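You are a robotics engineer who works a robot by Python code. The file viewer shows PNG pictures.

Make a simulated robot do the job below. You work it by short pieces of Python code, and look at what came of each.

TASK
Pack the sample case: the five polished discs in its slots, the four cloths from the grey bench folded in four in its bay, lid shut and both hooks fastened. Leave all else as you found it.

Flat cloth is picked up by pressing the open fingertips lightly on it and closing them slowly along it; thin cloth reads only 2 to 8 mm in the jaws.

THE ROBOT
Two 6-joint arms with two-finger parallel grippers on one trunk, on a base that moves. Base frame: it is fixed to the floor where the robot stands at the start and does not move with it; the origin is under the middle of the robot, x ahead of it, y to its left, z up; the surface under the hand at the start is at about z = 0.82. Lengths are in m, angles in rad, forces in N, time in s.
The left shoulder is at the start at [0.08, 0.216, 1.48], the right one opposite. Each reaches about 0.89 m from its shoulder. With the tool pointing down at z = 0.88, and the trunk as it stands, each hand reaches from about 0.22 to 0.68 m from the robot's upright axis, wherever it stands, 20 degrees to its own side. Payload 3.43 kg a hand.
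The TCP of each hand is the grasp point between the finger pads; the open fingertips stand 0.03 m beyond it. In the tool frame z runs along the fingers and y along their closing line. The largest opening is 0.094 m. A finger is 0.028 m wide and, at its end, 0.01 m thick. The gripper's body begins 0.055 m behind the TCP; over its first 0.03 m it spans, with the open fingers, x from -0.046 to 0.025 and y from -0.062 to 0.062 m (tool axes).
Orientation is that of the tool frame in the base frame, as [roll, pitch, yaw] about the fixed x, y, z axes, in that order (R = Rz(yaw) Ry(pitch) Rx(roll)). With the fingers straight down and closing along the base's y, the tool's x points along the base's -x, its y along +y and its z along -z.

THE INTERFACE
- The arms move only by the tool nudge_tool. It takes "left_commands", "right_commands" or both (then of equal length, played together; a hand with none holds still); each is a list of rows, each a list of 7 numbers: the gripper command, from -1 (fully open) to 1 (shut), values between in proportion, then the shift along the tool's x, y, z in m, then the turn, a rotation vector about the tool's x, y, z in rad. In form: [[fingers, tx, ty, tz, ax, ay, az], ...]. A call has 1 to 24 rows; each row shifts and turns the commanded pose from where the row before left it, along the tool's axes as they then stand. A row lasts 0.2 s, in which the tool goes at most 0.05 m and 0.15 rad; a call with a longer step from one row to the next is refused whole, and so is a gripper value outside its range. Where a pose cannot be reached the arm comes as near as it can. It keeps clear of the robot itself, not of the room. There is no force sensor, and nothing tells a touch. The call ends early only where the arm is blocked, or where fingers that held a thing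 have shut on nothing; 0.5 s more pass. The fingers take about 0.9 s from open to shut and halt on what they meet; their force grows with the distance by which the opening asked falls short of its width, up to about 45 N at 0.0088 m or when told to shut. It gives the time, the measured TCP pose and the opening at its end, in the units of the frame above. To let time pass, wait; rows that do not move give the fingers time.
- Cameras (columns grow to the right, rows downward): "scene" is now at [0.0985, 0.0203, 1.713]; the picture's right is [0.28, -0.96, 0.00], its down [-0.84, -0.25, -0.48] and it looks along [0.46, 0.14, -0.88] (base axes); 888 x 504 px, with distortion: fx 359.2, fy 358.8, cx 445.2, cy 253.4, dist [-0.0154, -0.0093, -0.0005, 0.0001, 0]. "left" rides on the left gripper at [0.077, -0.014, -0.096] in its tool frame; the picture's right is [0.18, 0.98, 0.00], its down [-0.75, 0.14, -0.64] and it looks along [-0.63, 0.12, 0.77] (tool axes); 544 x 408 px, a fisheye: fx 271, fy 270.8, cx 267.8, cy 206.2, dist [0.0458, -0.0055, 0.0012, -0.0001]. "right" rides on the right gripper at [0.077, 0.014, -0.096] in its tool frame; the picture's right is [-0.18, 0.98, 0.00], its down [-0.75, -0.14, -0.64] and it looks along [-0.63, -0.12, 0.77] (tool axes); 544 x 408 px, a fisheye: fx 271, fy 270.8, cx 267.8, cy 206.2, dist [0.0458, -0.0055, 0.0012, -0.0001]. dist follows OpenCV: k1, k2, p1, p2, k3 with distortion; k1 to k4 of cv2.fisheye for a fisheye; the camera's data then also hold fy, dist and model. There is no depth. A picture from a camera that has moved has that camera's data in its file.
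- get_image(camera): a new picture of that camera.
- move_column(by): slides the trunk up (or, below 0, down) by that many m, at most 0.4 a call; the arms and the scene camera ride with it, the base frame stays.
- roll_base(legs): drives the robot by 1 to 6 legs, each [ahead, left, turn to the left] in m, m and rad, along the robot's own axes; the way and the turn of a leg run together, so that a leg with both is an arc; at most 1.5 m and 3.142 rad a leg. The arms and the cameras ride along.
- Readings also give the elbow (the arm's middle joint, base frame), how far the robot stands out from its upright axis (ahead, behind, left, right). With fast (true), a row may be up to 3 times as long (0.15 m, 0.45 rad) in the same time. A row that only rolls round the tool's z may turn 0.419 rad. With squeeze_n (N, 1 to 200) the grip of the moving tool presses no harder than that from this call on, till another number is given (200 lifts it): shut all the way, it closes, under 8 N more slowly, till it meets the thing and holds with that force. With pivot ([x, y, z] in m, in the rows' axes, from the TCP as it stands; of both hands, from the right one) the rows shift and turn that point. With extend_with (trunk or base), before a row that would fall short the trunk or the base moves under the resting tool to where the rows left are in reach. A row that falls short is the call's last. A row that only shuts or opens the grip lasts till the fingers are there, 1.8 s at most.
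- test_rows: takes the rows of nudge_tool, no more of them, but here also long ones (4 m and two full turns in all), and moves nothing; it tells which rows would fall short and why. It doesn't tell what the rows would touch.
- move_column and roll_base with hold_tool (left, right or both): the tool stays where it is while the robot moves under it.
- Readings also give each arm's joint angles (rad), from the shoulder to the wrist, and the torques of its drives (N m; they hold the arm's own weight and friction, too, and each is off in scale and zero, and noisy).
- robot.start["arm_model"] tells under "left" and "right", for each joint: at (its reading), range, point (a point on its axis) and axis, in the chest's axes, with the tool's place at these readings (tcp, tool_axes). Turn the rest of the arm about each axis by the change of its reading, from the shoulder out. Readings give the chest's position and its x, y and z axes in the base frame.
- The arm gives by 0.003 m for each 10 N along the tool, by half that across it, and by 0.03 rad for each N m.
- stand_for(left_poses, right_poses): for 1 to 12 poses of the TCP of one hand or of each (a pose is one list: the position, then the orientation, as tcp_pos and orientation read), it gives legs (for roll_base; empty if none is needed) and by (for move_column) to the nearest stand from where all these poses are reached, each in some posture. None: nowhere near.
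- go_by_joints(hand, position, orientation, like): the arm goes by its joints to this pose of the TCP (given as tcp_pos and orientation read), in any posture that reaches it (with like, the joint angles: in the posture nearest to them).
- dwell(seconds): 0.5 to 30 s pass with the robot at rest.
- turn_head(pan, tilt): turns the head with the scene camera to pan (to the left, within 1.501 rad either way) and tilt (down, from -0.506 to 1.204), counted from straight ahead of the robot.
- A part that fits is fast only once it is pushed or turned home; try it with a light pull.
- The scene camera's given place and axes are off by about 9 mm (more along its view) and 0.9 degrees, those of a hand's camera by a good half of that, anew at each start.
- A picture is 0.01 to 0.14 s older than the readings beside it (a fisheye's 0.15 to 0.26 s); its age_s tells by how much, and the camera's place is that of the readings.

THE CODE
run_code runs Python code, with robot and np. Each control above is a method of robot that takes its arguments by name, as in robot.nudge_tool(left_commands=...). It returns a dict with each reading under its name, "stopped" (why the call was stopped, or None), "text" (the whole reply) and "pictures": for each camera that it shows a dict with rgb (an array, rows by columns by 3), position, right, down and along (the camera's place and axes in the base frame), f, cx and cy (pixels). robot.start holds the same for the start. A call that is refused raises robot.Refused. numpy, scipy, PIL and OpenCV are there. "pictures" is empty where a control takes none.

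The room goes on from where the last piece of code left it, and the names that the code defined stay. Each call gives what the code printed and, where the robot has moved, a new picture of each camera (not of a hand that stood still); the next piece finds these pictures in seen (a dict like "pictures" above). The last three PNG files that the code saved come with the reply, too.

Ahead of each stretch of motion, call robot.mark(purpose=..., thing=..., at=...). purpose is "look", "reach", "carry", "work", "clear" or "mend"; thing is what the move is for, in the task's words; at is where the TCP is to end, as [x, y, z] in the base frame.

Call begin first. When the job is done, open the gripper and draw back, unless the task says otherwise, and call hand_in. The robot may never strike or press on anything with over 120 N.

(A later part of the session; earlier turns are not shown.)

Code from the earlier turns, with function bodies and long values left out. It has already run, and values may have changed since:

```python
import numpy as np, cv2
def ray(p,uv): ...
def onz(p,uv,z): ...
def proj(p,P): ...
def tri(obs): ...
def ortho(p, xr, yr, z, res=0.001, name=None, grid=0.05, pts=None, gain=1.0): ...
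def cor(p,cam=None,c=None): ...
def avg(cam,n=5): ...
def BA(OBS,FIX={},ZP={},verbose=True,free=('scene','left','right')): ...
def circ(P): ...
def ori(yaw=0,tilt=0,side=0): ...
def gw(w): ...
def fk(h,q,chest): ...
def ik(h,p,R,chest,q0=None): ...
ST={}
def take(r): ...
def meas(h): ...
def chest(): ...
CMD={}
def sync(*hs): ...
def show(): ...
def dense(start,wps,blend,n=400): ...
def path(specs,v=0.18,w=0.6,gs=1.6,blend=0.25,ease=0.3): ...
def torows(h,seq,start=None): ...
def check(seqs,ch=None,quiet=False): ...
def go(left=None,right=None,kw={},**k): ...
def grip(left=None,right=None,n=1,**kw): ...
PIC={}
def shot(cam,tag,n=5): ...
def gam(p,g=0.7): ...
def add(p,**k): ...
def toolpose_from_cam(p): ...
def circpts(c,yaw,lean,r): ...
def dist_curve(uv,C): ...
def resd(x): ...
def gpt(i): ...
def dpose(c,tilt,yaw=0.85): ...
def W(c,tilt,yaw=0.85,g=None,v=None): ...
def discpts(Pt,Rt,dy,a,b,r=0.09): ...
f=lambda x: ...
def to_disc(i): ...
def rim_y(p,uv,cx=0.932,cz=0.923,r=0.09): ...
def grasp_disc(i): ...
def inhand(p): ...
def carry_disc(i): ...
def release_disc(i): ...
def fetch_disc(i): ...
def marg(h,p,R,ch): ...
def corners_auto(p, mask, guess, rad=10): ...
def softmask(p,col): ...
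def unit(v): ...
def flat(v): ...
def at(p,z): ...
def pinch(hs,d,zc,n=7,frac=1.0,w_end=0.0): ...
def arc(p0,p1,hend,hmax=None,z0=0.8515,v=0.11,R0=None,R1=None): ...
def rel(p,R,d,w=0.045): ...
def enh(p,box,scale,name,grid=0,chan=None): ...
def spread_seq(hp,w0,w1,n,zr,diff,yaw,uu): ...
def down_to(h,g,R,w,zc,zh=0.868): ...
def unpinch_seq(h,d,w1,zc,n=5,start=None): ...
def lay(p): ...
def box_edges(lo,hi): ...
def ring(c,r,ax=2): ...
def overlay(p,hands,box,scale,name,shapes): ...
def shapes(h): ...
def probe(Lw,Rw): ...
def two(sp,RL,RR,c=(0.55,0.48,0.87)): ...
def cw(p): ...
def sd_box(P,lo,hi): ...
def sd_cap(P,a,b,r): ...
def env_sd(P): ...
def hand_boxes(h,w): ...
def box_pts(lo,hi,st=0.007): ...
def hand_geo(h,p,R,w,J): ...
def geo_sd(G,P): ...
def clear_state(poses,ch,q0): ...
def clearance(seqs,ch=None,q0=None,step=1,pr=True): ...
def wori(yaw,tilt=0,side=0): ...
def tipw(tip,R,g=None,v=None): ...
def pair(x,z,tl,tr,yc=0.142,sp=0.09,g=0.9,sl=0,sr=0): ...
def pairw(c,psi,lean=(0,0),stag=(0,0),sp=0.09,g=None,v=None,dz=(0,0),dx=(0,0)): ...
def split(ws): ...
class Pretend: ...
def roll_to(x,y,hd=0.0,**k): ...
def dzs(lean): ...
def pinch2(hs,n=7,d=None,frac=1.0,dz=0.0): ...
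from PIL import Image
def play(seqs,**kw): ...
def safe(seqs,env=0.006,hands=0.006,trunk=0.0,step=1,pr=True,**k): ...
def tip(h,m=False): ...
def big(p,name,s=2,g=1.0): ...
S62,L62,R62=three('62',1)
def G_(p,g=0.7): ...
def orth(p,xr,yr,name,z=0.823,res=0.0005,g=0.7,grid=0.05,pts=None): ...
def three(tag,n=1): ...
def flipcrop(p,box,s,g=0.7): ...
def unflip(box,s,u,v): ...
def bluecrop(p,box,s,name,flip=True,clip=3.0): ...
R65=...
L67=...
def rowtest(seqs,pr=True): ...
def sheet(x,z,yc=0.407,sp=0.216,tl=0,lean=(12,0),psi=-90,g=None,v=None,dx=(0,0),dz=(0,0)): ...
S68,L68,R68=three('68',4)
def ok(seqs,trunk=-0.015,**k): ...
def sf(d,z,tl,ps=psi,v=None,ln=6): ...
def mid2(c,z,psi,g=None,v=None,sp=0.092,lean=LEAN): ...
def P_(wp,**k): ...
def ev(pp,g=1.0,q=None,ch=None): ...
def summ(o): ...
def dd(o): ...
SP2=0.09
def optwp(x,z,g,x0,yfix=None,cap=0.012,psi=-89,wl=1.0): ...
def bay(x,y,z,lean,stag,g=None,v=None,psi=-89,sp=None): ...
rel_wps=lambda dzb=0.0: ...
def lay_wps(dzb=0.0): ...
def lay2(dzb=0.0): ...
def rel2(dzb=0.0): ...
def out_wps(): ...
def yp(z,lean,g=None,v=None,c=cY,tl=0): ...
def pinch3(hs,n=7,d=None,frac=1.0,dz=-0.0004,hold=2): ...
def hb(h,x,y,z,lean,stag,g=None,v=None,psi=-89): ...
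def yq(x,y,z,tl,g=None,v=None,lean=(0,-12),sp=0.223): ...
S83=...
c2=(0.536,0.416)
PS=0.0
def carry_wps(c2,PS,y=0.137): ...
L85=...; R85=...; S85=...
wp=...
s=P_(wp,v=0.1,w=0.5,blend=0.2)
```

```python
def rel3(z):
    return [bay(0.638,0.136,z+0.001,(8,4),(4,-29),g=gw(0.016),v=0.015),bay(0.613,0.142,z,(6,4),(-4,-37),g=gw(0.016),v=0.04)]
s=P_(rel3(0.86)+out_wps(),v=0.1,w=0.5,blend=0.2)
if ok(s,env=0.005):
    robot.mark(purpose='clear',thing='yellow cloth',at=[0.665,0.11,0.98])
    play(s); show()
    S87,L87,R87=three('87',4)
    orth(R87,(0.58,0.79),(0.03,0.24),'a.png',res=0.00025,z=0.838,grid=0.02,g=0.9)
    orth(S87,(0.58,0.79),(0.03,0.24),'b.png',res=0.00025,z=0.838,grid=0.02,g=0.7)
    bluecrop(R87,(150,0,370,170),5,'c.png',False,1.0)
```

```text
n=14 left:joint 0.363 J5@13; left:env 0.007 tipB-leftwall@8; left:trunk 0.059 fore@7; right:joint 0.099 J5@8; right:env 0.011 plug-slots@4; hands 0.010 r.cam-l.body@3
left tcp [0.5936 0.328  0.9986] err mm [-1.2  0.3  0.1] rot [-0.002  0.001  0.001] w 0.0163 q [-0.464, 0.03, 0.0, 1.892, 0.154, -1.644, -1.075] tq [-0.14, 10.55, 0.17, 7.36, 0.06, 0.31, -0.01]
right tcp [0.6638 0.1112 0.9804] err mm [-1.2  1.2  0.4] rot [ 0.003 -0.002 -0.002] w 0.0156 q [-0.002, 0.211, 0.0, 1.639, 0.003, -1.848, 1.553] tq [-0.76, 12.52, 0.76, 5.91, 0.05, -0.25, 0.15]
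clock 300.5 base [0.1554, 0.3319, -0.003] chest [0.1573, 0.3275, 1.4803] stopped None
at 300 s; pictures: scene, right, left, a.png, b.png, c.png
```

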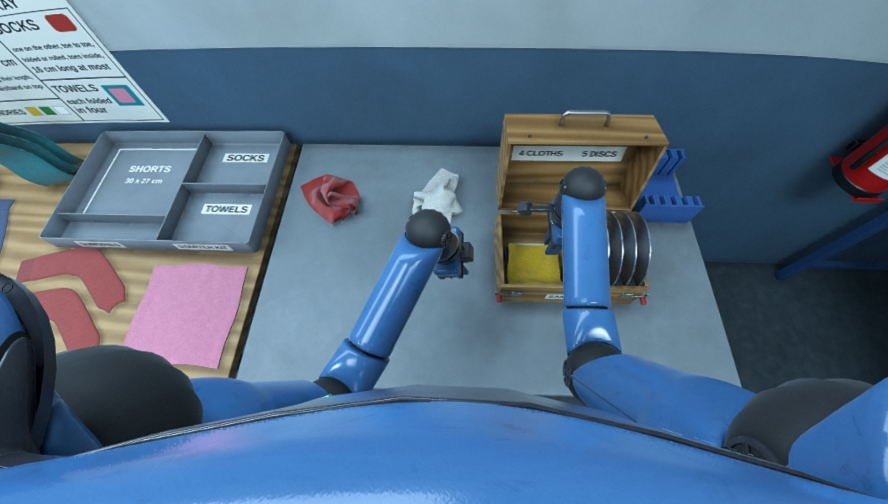

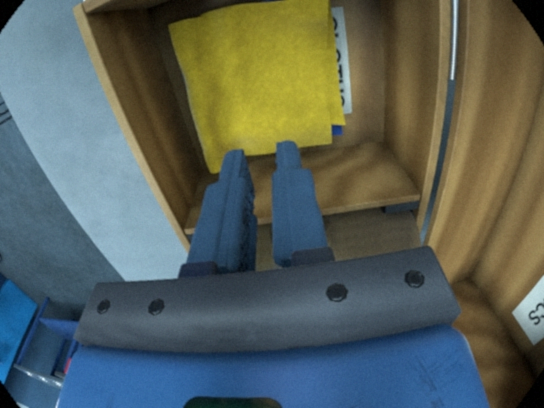

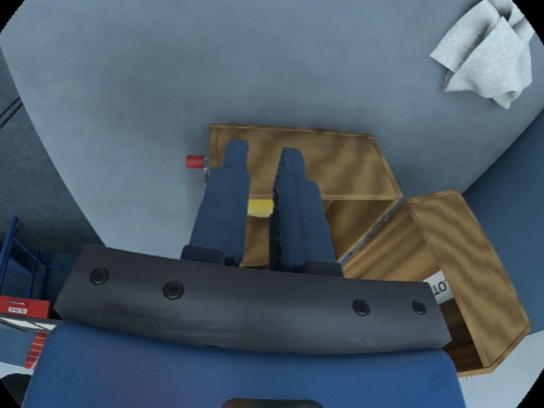

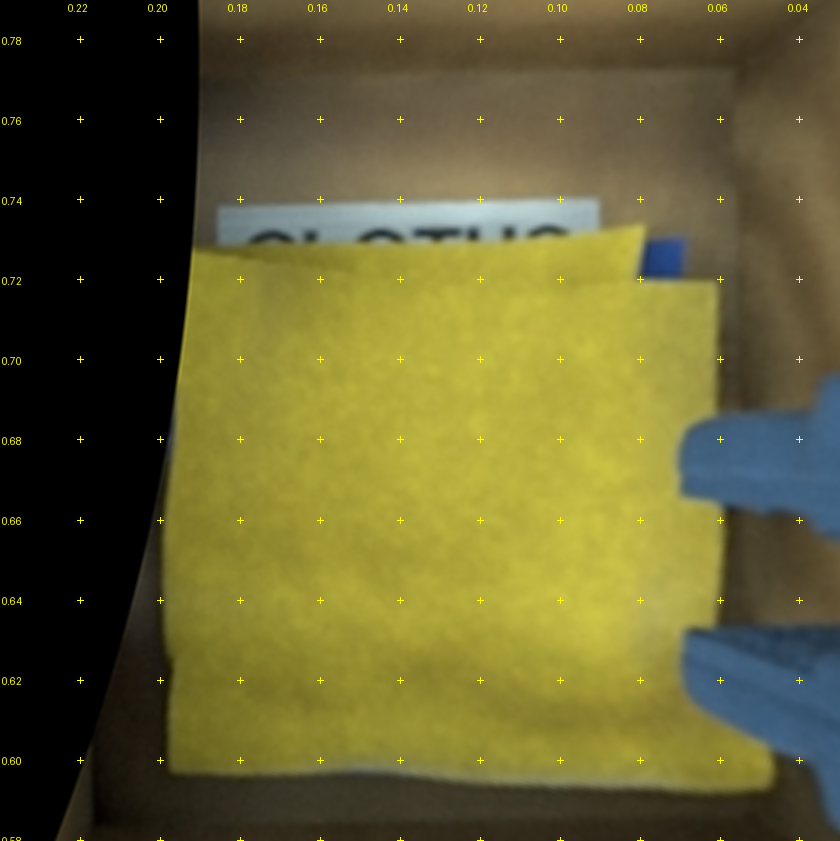

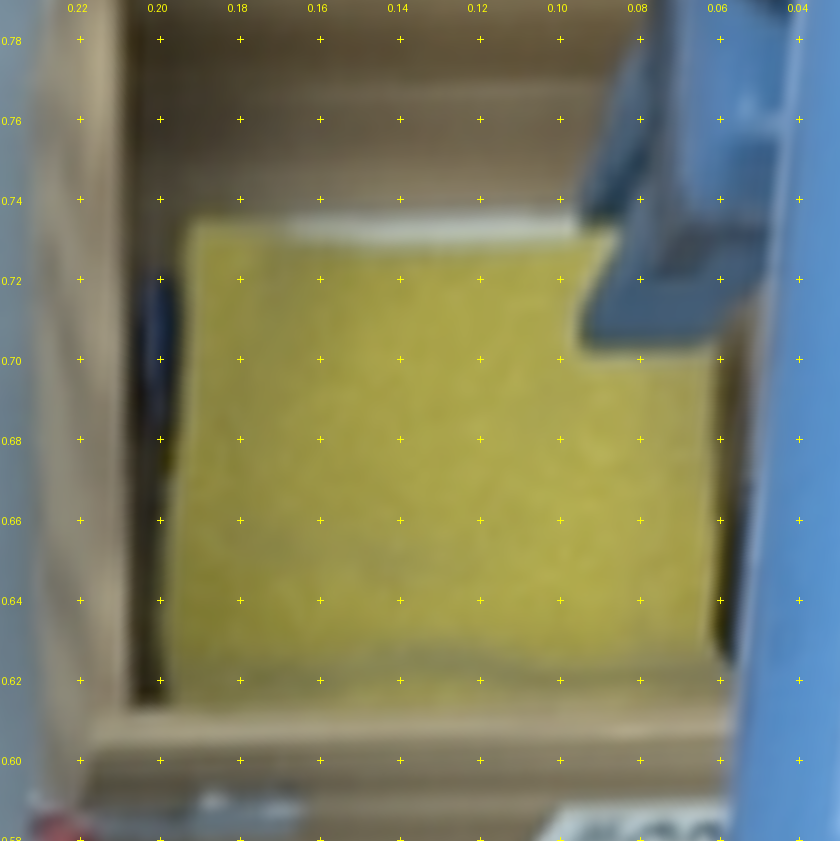

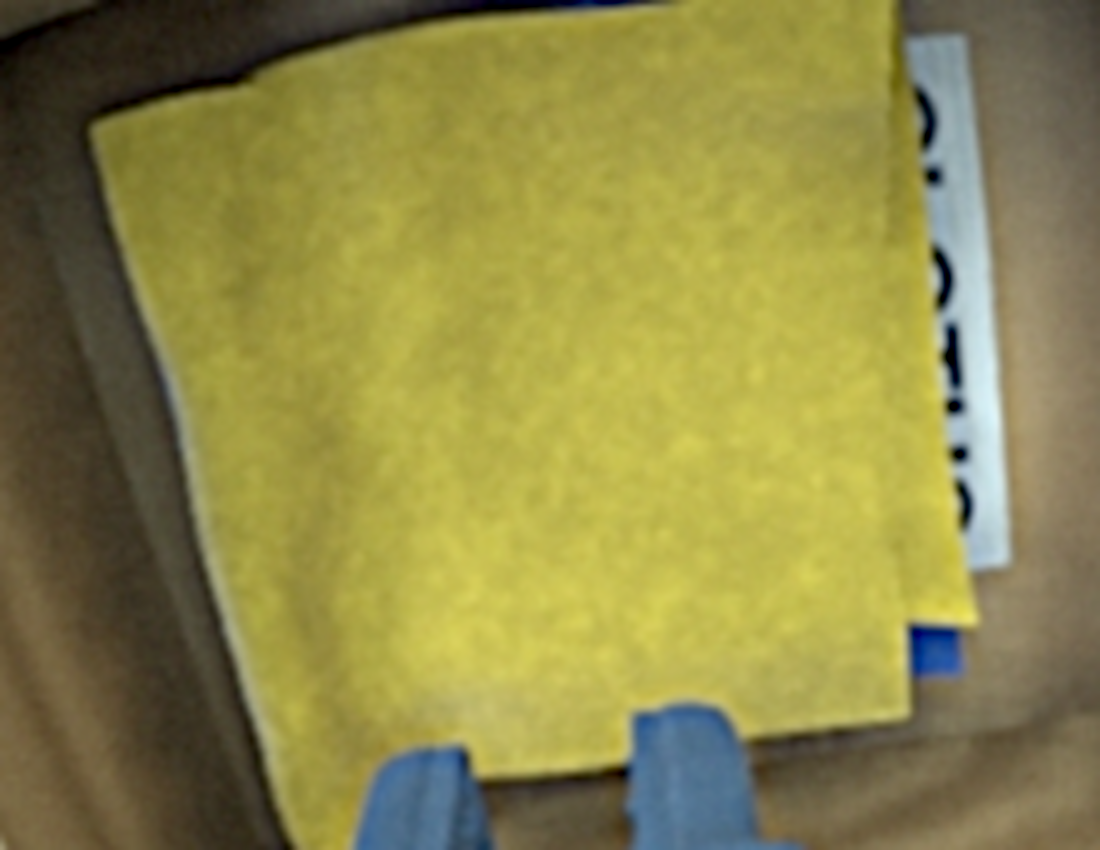

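```python
WC=np.array([0.89,0.395,0.835])
def viewsof(C,R=0.11,minpx=40):
    out=[]
    pics={k:v for k,v in globals().items() if isinstance(v,dict) and 'rgb' in v and 'cam' in v and 'position' in v and k[0] in 'LRS' and k[1:].isdigit()}
    pics.update(PIC)
    for k,p in pics.items():
        try:
            q=cor(p); d=C-q['position']
            if d@q['along']<0.05: continue
            uv=proj(q,np.array([C,C+[R,0,0],C-[R,0,0],C+[0,R,0],C-[0,R,0]])); h,w=p['rgb'].shape[:2]
            if (uv[:,0]<0).any() or (uv[:,0]>w).any() or (uv[:,1]<-10).any() or (uv[:,1]>h).any(): continue
            if p['cam']!='scene' and uv[0,1]>235: continue
            ar=abs(np.cross(uv[1]-uv[2],uv[3]-uv[4]))**0.5
            out.append((round(ar),k,np.round(q['position'],2),np.round(uv[0])))
        except Exception as e: pass
    return sorted(out,key=lambda a:-a[0]),pics
V,ALLP=viewsof(WC,0.08)
for v in V[:16]: print(v)
```

```text
(98, 'L79', array([0.57, 0.42, 1.07]), array([500.,  60.]))
(98, 'L87', array([0.57, 0.42, 1.07]), array([500.,  60.]))
(84, 'R65', array([0.55, 0.35, 1.08]), array([461., 194.]))
(76, 'L67', array([0.61, 0.61, 1.16]), array([342., 110.]))
(75, 'R61', array([0.56, 0.36, 1.23]), array([211., 149.]))
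(75, 'R62', array([0.56, 0.36, 1.23]), array([211., 149.]))
(60, 'R5', array([0.54, 0.05, 1.16]), array([465., 114.]))
(58, 'R6', array([0.54, 0.05, 1.06]), array([490., 155.]))
(58, 'R7', array([0.55, 0.05, 1.06]), array([488., 155.]))
(56, 'L68', array([0.47, 0.62, 1.02]), array([477., 200.]))
(49, 'S31', array([0.26, 0.22, 1.71]), array([401., 197.]))
(49, 'S34', array([0.26, 0.22, 1.71]), array([401., 197.]))
(49, 'S61', array([0.26, 0.22, 1.71]), array([401., 197.]))
(49, 'S62', array([0.26, 0.22, 1.71]), array([401., 197.]))
(49, 'S63', array([0.26, 0.22, 1.71]), array([401., 197.]))
(49, 'S65', array([0.26, 0.22, 1.71]), array([401., 197.]))
at 300 s; pictures: none, as the robot has not moved
```

```python
def persp(p,C,half=0.11,N=700,sharp=1.2,lo=None,hi=None):
    """rectilinear close-up of point C, upright"""
    q=cor(p); d=C-q['position']; D=np.linalg.norm(d); f=d/D
    r=np.cross(f,[0,0,1.]); 
    if np.linalg.norm(r)<0.15: r=np.cross(f,[1.,0,0])
    r/=np.linalg.norm(r); dn=np.cross(f,r)
    t=np.linspace(-half,half,N); U,Vv=np.meshgrid(t,t)
    P=C+U.reshape(-1,1)*r+Vv.reshape(-1,1)*dn
    uv=proj(q,P).astype(np.float32)
    a=cv2.remap(p['rgb'].astype(np.float32),uv[:,0].reshape(N,N),uv[:,1].reshape(N,N),cv2.INTER_CUBIC)
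    px=N/np.linalg.norm(uv[0]-uv[N-1]); a=a+sharp*(cv2.GaussianBlur(a,(0,0),px*0.5)-cv2.GaussianBlur(a,(0,0),px*2.5))
    lo=np.percentile(a,1) if lo is None else lo; hi=np.percentile(a,99.7) if hi is None else hi
    a=np.clip((a-lo)/(hi-lo),0,1)*255
    back=lambda u,v: tuple(proj(q,(C+(u/(N-1)*2-1)*half*r+(v/(N-1)*2-1)*half*dn)[None])[0])
    return a.astype(np.uint8),back
WC=np.array([0.88,0.40,0.835])
Lw=shot('left','L88',10); Sw=S83
BK={}
ims=[]
for k,p in[('L88',Lw),('L67',L67),('R65',R65),('R62',R62)]:
    a,BK[k]=persp(p,WC,0.10,760); ims.append(a)
Image.fromarray(np.hstack(ims[:2])).save('a.png'); Image.fromarray(np.hstack(ims[2:])).save('b.png')
a,BK['S83']=persp(S83,WC,0.11,760); b,BK['L68']=persp(L68,WC,0.10,760); Image.fromarray(np.hstack([a,b])).save('c.png')
```

```text
at 300 s; pictures: a.png, b.png, c.png
```

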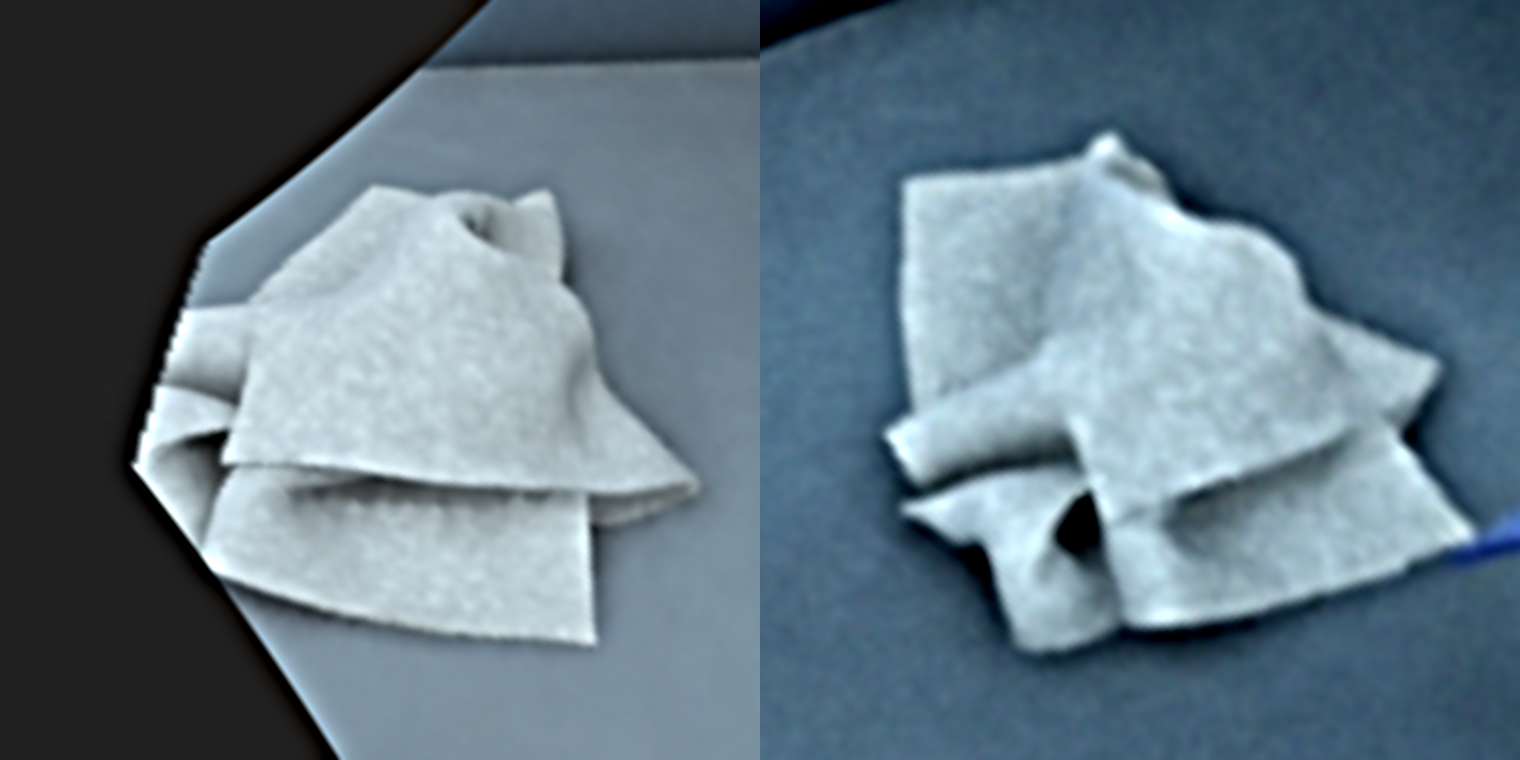

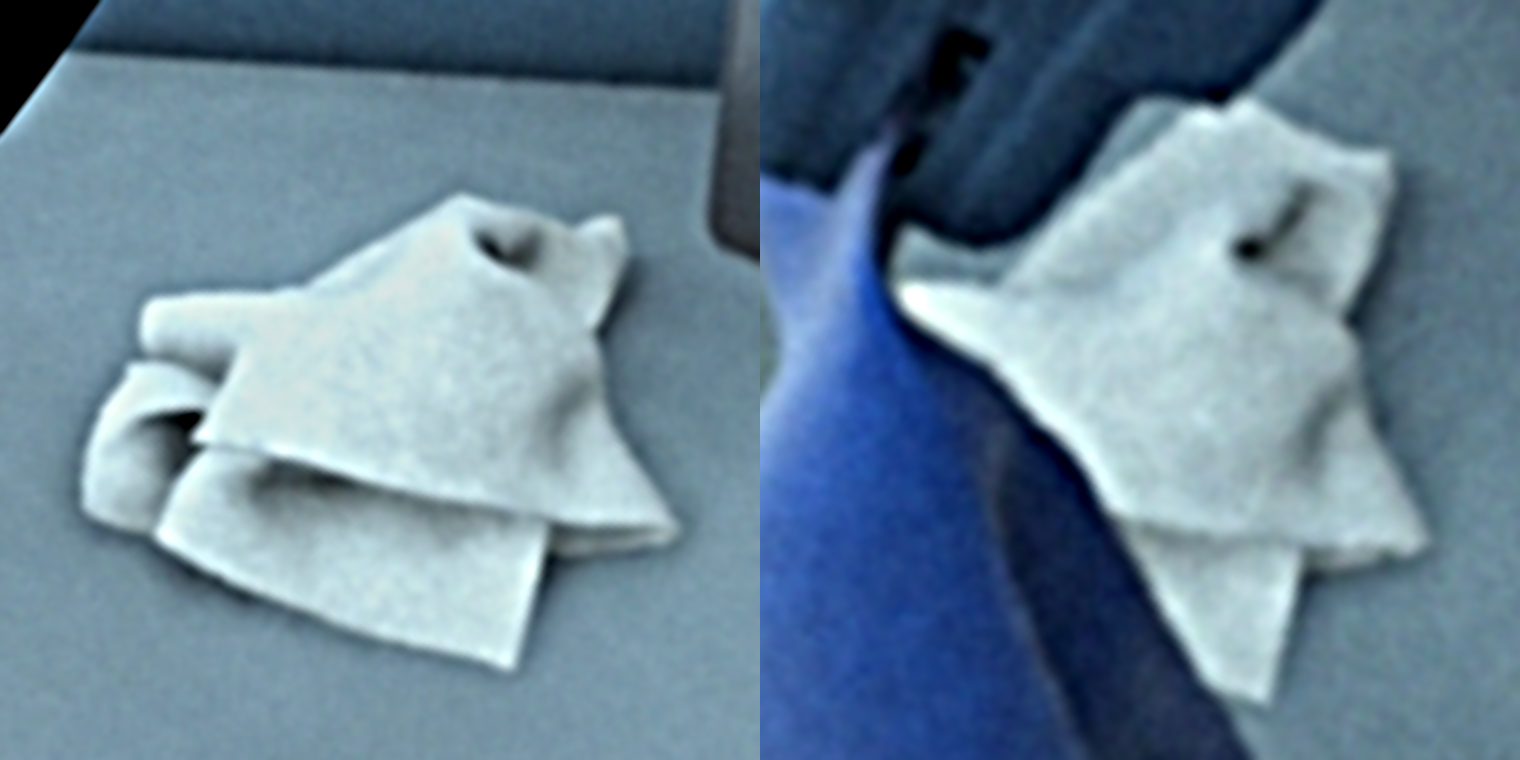

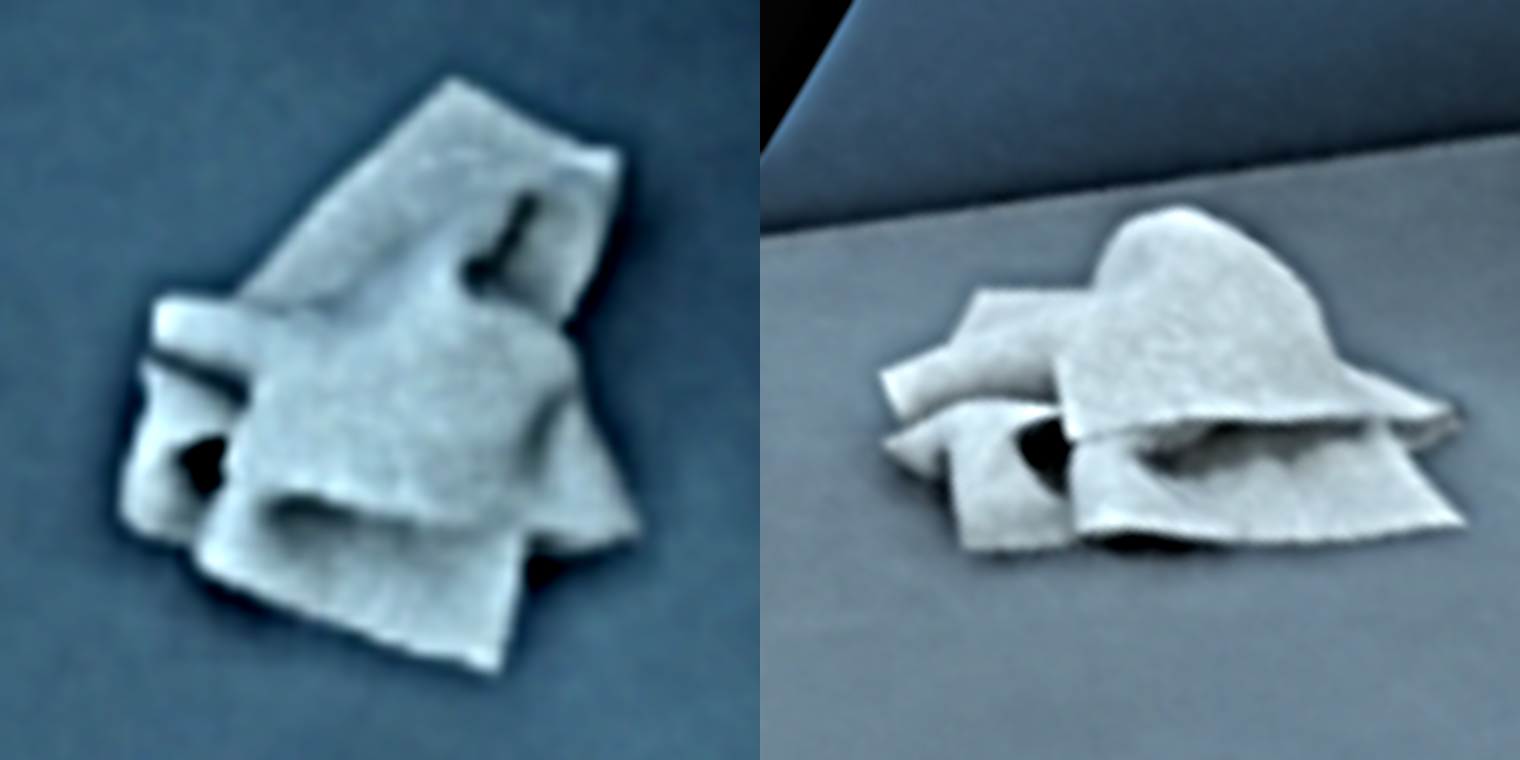

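```python
PP={'L88':Lw,'L67':L67,'R65':R65,'R62':R62,'S83':S83,'L68':L68}
def T_(**o):
    X,e=tri([(cor(PP[k]),BK[k](*uv)) for k,uv in o.items()])[:2]; return np.round(X,4),np.round(np.abs(e).max(),1)
print('K1',T_(L88=(595,643),R65=(513,667),L68=(705,523),S83=(497,673),R62=(508,703)))
print('K1 left',T_(L88=(208,566),R65=(157,538),S83=(195,550),L68=(318,530)))
print('K2',T_(L88=(222,462),R65=(193,440),L68=(308,440),L67=(355,520)))
print('K3',T_(L88=(375,187),L67=(143,181),S83=(452,76),L68=(218,291)))
print('bump',T_(L88=(548,191),R65=(612,216),S83=(617,150),R62=(628,152)))
print('rfold',T_(L88=(698,487),R65=(680,527),S83=(640,527),L68=(700,415)))
print('K4?',T_(L67=(142,512),L68=(122,443),S83=(143,362),R65=(130,367)))
for k,uv in [('L88',(590,560)),('L88',(588,497)),('L88',(450,628)),('S83',(525,540)),('S83',(380,630)),('R65',(546,525))]:
    print(k,onz(cor(PP[k]),BK[k](*uv),0.823),onz(cor(PP[k]),BK[k](*uv),0.835))
```

```text
K1 (array([0.7954, 0.3575, 0.8203]), np.float64(0.7))
K1 left (array([0.8223, 0.4458, 0.8254]), np.float64(1.0))
K2 (array([0.8397, 0.4401, 0.8418]), np.float64(0.9))
K3 (array([1.0102, 0.3913, 0.8194]), np.float64(0.5))
bump (array([0.9716, 0.3397, 0.8373]), np.float64(1.0))
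rfold (array([0.8455, 0.3212, 0.8225]), np.float64(0.7))
K4? (array([0.8848, 0.4705, 0.8281]), np.float64(0.8))
L88 [[0.8204 0.3544 0.823 ]] [[0.8081 0.3579 0.835 ]]
L88 [[0.8429 0.3506 0.823 ]] [[0.8294 0.3542 0.835 ]]
L88 [[0.8011 0.3902 0.823 ]] [[0.7897 0.3919 0.835 ]]
S83 [[0.837  0.3536 0.823 ]] [[0.8291 0.3532 0.835 ]]
S83 [[0.8025 0.3913 0.823 ]] [[0.795  0.3905 0.835 ]]
R65 [[0.8421 0.3532 0.823 ]] [[0.8282 0.3531 0.835 ]]
at 300 s; pictures: none, as the robot has not moved
```

```python
K1=np.array([0.7954,0.3575,0]); u1=unit(np.array([0.993,-0.12,0])); n1=unit(np.array([0.14,0.99,0]))
g1=K1+0.02*u1+0.0305*n1; R1_=ori(-7.5,30); z1=0.8197+0.0065
wp=[[hb('left',0.62,0.44,0.975,10,8,gw(0.036)),tipw((0.675,0.2,0.97),wori(-65,12),gw(0.03))],
    [hb('left',0.65,0.57,0.975,5,5,psi=-100),tipw((0.74,0.33,0.955),wori(-25,25),gw(0.036))],
    [hb('left',0.655,0.59,0.975,5,5,psi=-103),tipw(at(g1-0.025*u1,0.935),R1_)]]
s=P_(wp,v=0.2,w=0.7)
ch=chest(); ch[2]-=0.07
print(ik('right',*tipw(at(g1,z1),R1_)[:2],ch,np.array(ST['right_joint angles']))[:2])
if ok(s):
    robot.mark(purpose='reach',thing='white cloth corner',at=[float(a) for a in tipw(at(g1,z1),R1_)[0]])
    play(s); old=dict(CMD); z0=chest()[2]
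    r=take(robot.move_column(by=-0.07)); dz=chest()[2]-z0; print(dz)
    for h in CMD: CMD[h]=(old[h][0]+[0,0,dz],old[h][1])
    show()
    S89,L89,R89=three('89',3)
    orth(R89,(0.76,0.92),(0.30,0.48),'a.png',res=0.0002,z=0.821,grid=0.02,g=1.3)
```

```text
(array([-0.5576,  0.6605,  0.    ,  0.6503, -0.4054, -0.9316,  0.867 ]), np.float64(3.7236928921222876e-12))
n=13 left:joint 0.121 J5@12; left:env 0.100 tipB-hookL@0; right:joint 0.173 J5@0; right:env 0.037 tipB-leftwall@5; hands 0.105 l.plug-r.cam@1
-0.06959999999999988
left tcp [0.652  0.5933 0.9359] err mm [-1.1  0.2  0.7] rot [-0.004  0.001  0.003] w 0.0347 q [0.185, 0.169, 0.0, 1.77, 0.124, -1.892, -1.936] tq [0.18, 11.92, 0.1, 7.09, 0.08, 0.25, -0.11]
right tcp [0.7792 0.3908 0.8924] err mm [-0.6  0.5  1. ] rot [ 0.001 -0.001 -0.003] w 0.0355 q [-0.59, 0.522, 0.0, 1.023, -0.367, -1.159, 0.801] tq [-0.26, 18.91, 0.81, 5.87, -0.55, 0.42, 0.21]
clock 304.9 base [0.1554, 0.3319, -0.003] chest [0.1573, 0.3275, 1.4107] stopped None
at 305 s; pictures: scene, right, left, a.png
```

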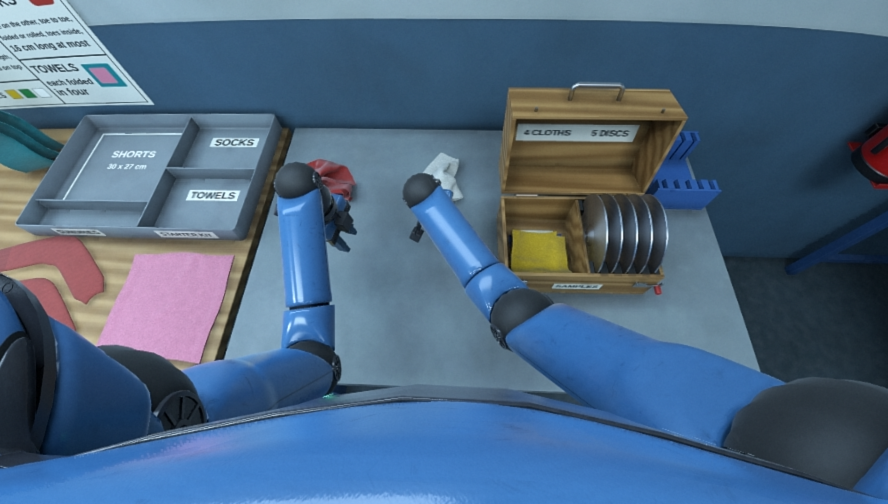

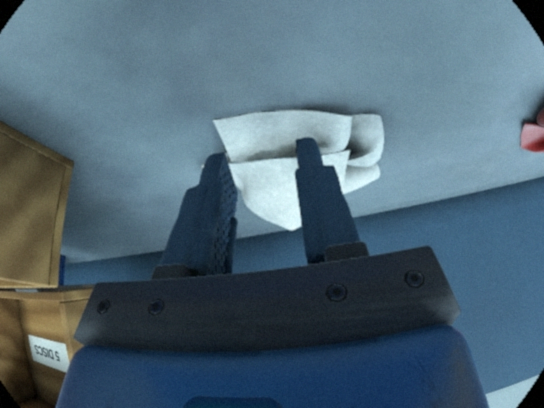

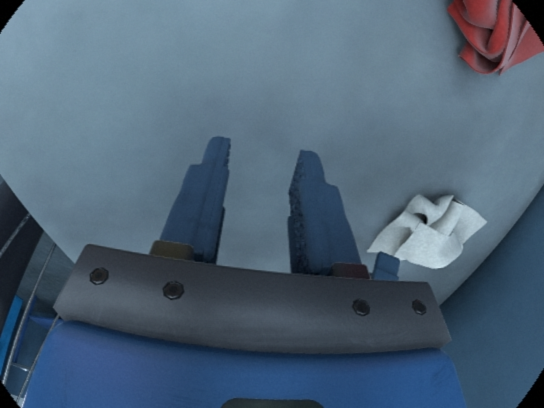

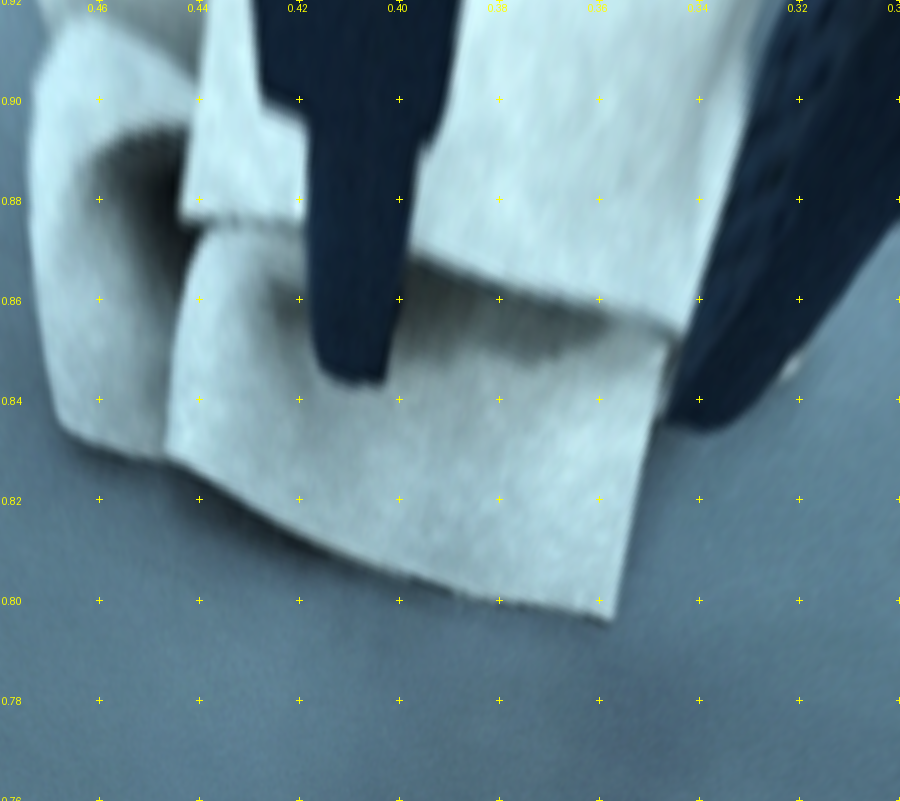

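```python
g1=np.array([0.8215,0.3842,0]); R1_=ori(-9,30); n1=np.array([np.sin(np.radians(9)),np.cos(np.radians(9)),0])
s=path({'right':[tipw(at(g1-0.008*u1,0.842),R1_,None,0.08),tipw(at(g1,z1+0.006),R1_,None,0.04),tipw(at(g1,z1),R1_,None,0.025)]})
if ok(s):
    play(s); show(); R90=shot('right','R90',1)
    robot.mark(purpose='work',thing='white cloth corner',at=[float(a) for a in s['right'][-1][0]])
    e_=(meas('right')[0]-CMD['right'][0])[2]
    if e_>0.0012:
        pinch3(['right'],6,n1,hold=1); show()
    big(R90,'a.png',2,1.0)
```

```text
n=6 left:joint 0.121 J5@0; left:env 0.207 cam-tray@0; right:joint 0.576 J3@5; right:env 0.108 body-back@5; right:table 0.020 finA@5; hands 0.114 l.plug-r.fore@0
left tcp [0.6518 0.5934 0.9357] err mm [-1.3  0.3  0.5] rot [-0.004  0.001  0.003] w 0.0347 q [0.185, 0.169, 0.0, 1.768, 0.124, -1.892, -1.936] tq [0.2, 12.53, 0.12, 7.0, 0.09, 0.22, -0.07]
right tcp [0.8069 0.3872 0.8544] err mm [0.2 0.7 2.2] rot [ 0.001 -0.004  0.   ] w 0.0355 q [-0.56, 0.677, 0.0, 0.623, -0.421, -0.93, 0.902] tq [-0.34, 17.43, 1.02, 4.83, -0.09, 0.18, 0.2]
clock 306.2 base [0.1554, 0.3319, -0.003] chest [0.1569, 0.3276, 1.4107] stopped None
left tcp [0.6516 0.5933 0.9358] err mm [-1.5  0.2  0.6] rot [-0.004  0.001  0.003] w 0.0347 q [0.185, 0.169, 0.0, 1.768, 0.124, -1.892, -1.936] tq [0.17, 12.66, 0.16, 7.21, 0.1, 0.17, -0.05]
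right tcp [0.8096 0.4042 0.8543] err mm [0.3 1.4 2.4] rot [ 0.    -0.008 -0.001] w 0.0022 q [-0.585, 0.768, 0.0, 0.449, -0.464, -0.862, 0.981] tq [-0.75, 17.85, 0.84, 4.02, 0.08, -0.12, 0.13]
clock 307.9 base [0.1554, 0.3319, -0.003] chest [0.1566, 0.3274, 1.4107] stopped None
at 308 s; pictures: scene, right, a.png
```

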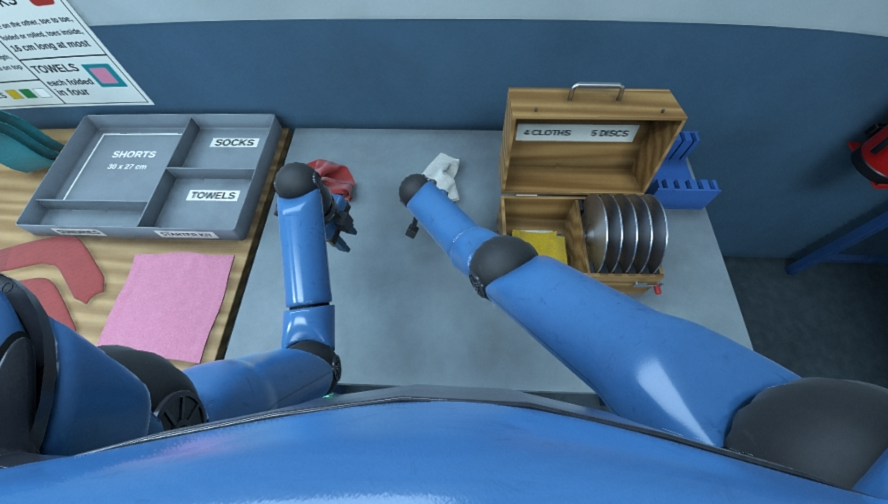

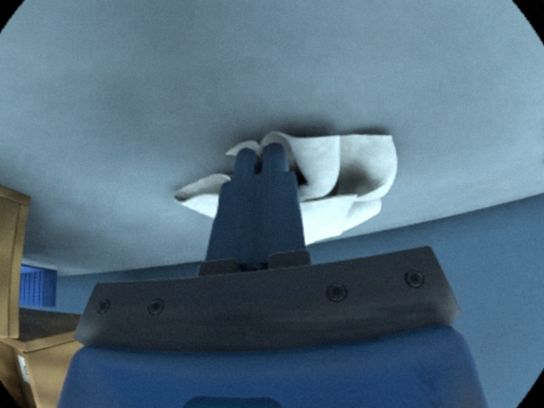

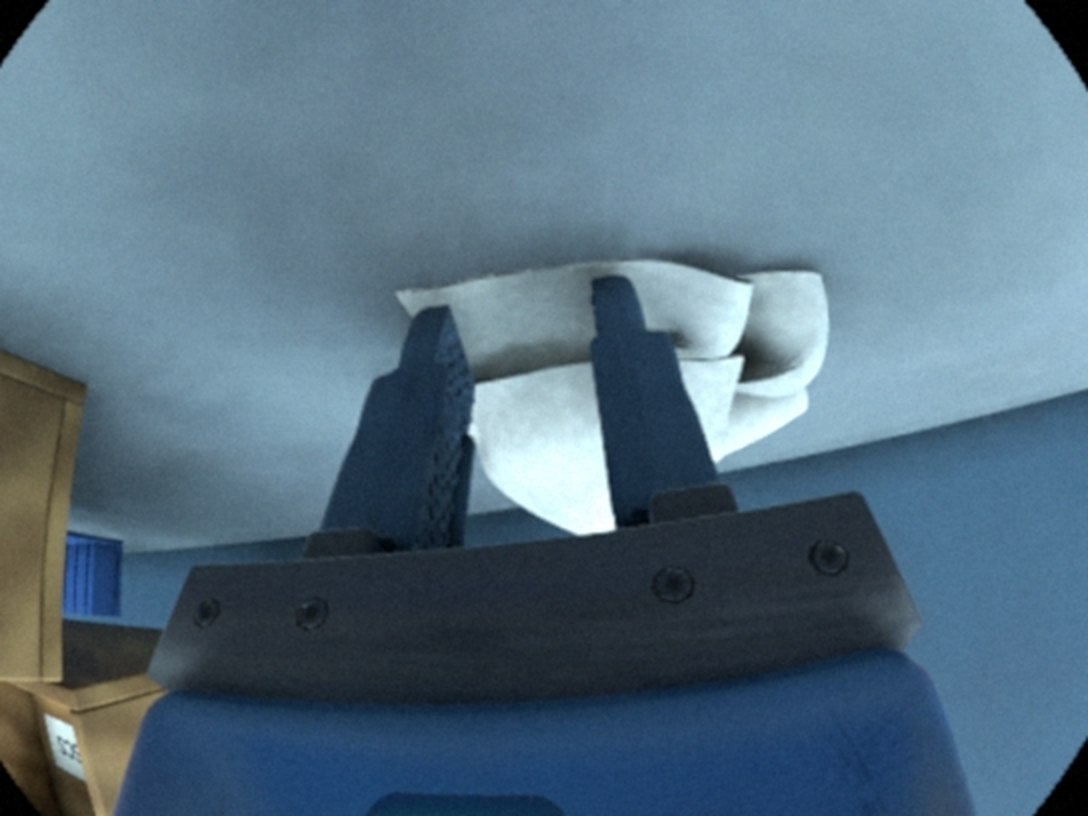

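```python
s=path({'right':[tipw((0.80,0.402,0.837),R1_,None,0.06),tipw((0.51,0.385,0.838),ori(0,22),None,0.13)]},blend=0.35)
if ok(s,step=2):
    robot.mark(purpose='carry',thing='white cloth',at=[float(a) for a in s['right'][-1][0]])
    play(s); show()
    S91,L91,R91=three('91',4)
    orth(S91,(0.46,0.82),(0.26,0.56),'a.png',res=0.0004,z=0.823,g=1.3)
    orth(L91,(0.46,0.82),(0.26,0.56),'b.png',res=0.0004,z=0.823,g=1.2)
```

```text
n=16 left:joint 0.121 J5@0; left:env 0.207 cam-tray@0; right:joint 0.450 J3@0; right:env 0.099 body-hookL@12; right:table 0.021 finA@0; right:trunk 0.057 fore@8; hands 0.095 r.fore-l.plug@2
left tcp [0.6519 0.5934 0.9355] err mm [-1.2  0.3  0.3] rot [-0.004  0.001  0.003] w 0.0347 q [0.185, 0.169, 0.0, 1.768, 0.124, -1.892, -1.936] tq [0.18, 12.44, 0.24, 7.55, 0.1, 0.17, -0.04]
right tcp [0.4989 0.386  0.8657] err mm [ 0.1  1.  -0.1] rot [-0.    -0.005 -0.004] w 0.0022 q [-0.983, -0.07, 0.0, 1.785, -0.321, -1.494, 0.97] tq [-1.09, 8.68, 0.62, 5.4, -0.28, 0.08, 0.14]
clock 311.4 base [0.1554, 0.3319, -0.003] chest [0.1571, 0.3275, 1.4107] stopped None
at 312 s; pictures: scene, right, a.png, b.png
```

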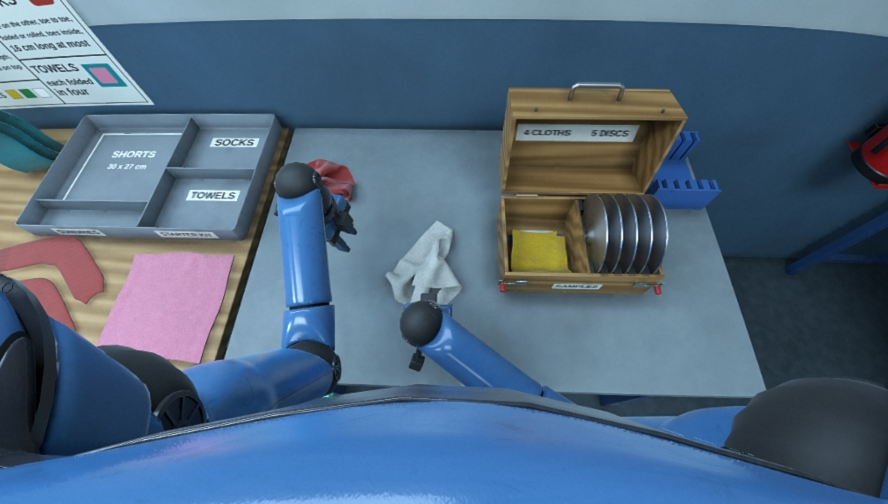

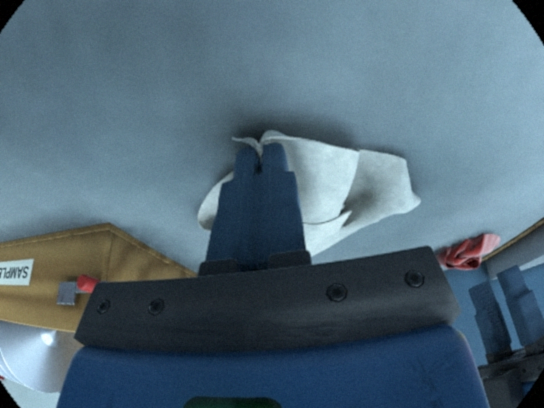

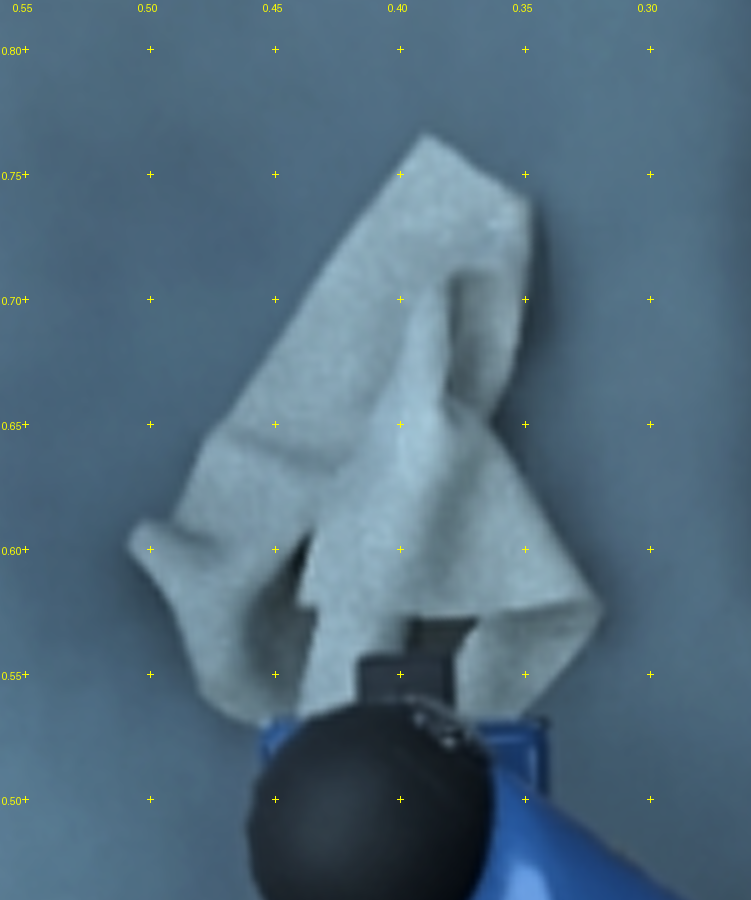

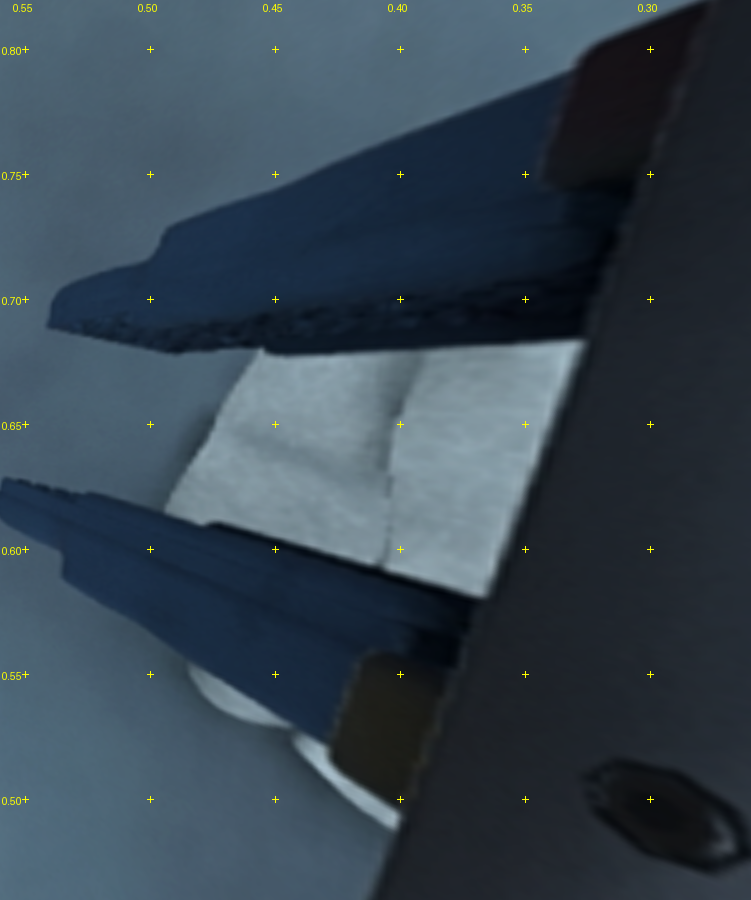

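```python
S91,L91,R91=three('91',10)
WC=np.array([0.60,0.42,0.835]); PP.update(S91=S91,L91=L91,R91=R91)
a,BK['S91']=persp(S91,WC,0.125,900,1.5); Image.fromarray(a).save('a.png')
a,BK['R91']=persp(R91,np.array([0.55,0.43,0.83]),0.085,900,1.0); Image.fromarray(a).save('b.png')
a,BK['L91']=persp(L91,np.array([0.59,0.43,0.83]),0.10,900,1.0); Image.fromarray(a).save('c.png')
```

```text
at 312 s; pictures: a.png, b.png, c.png
```

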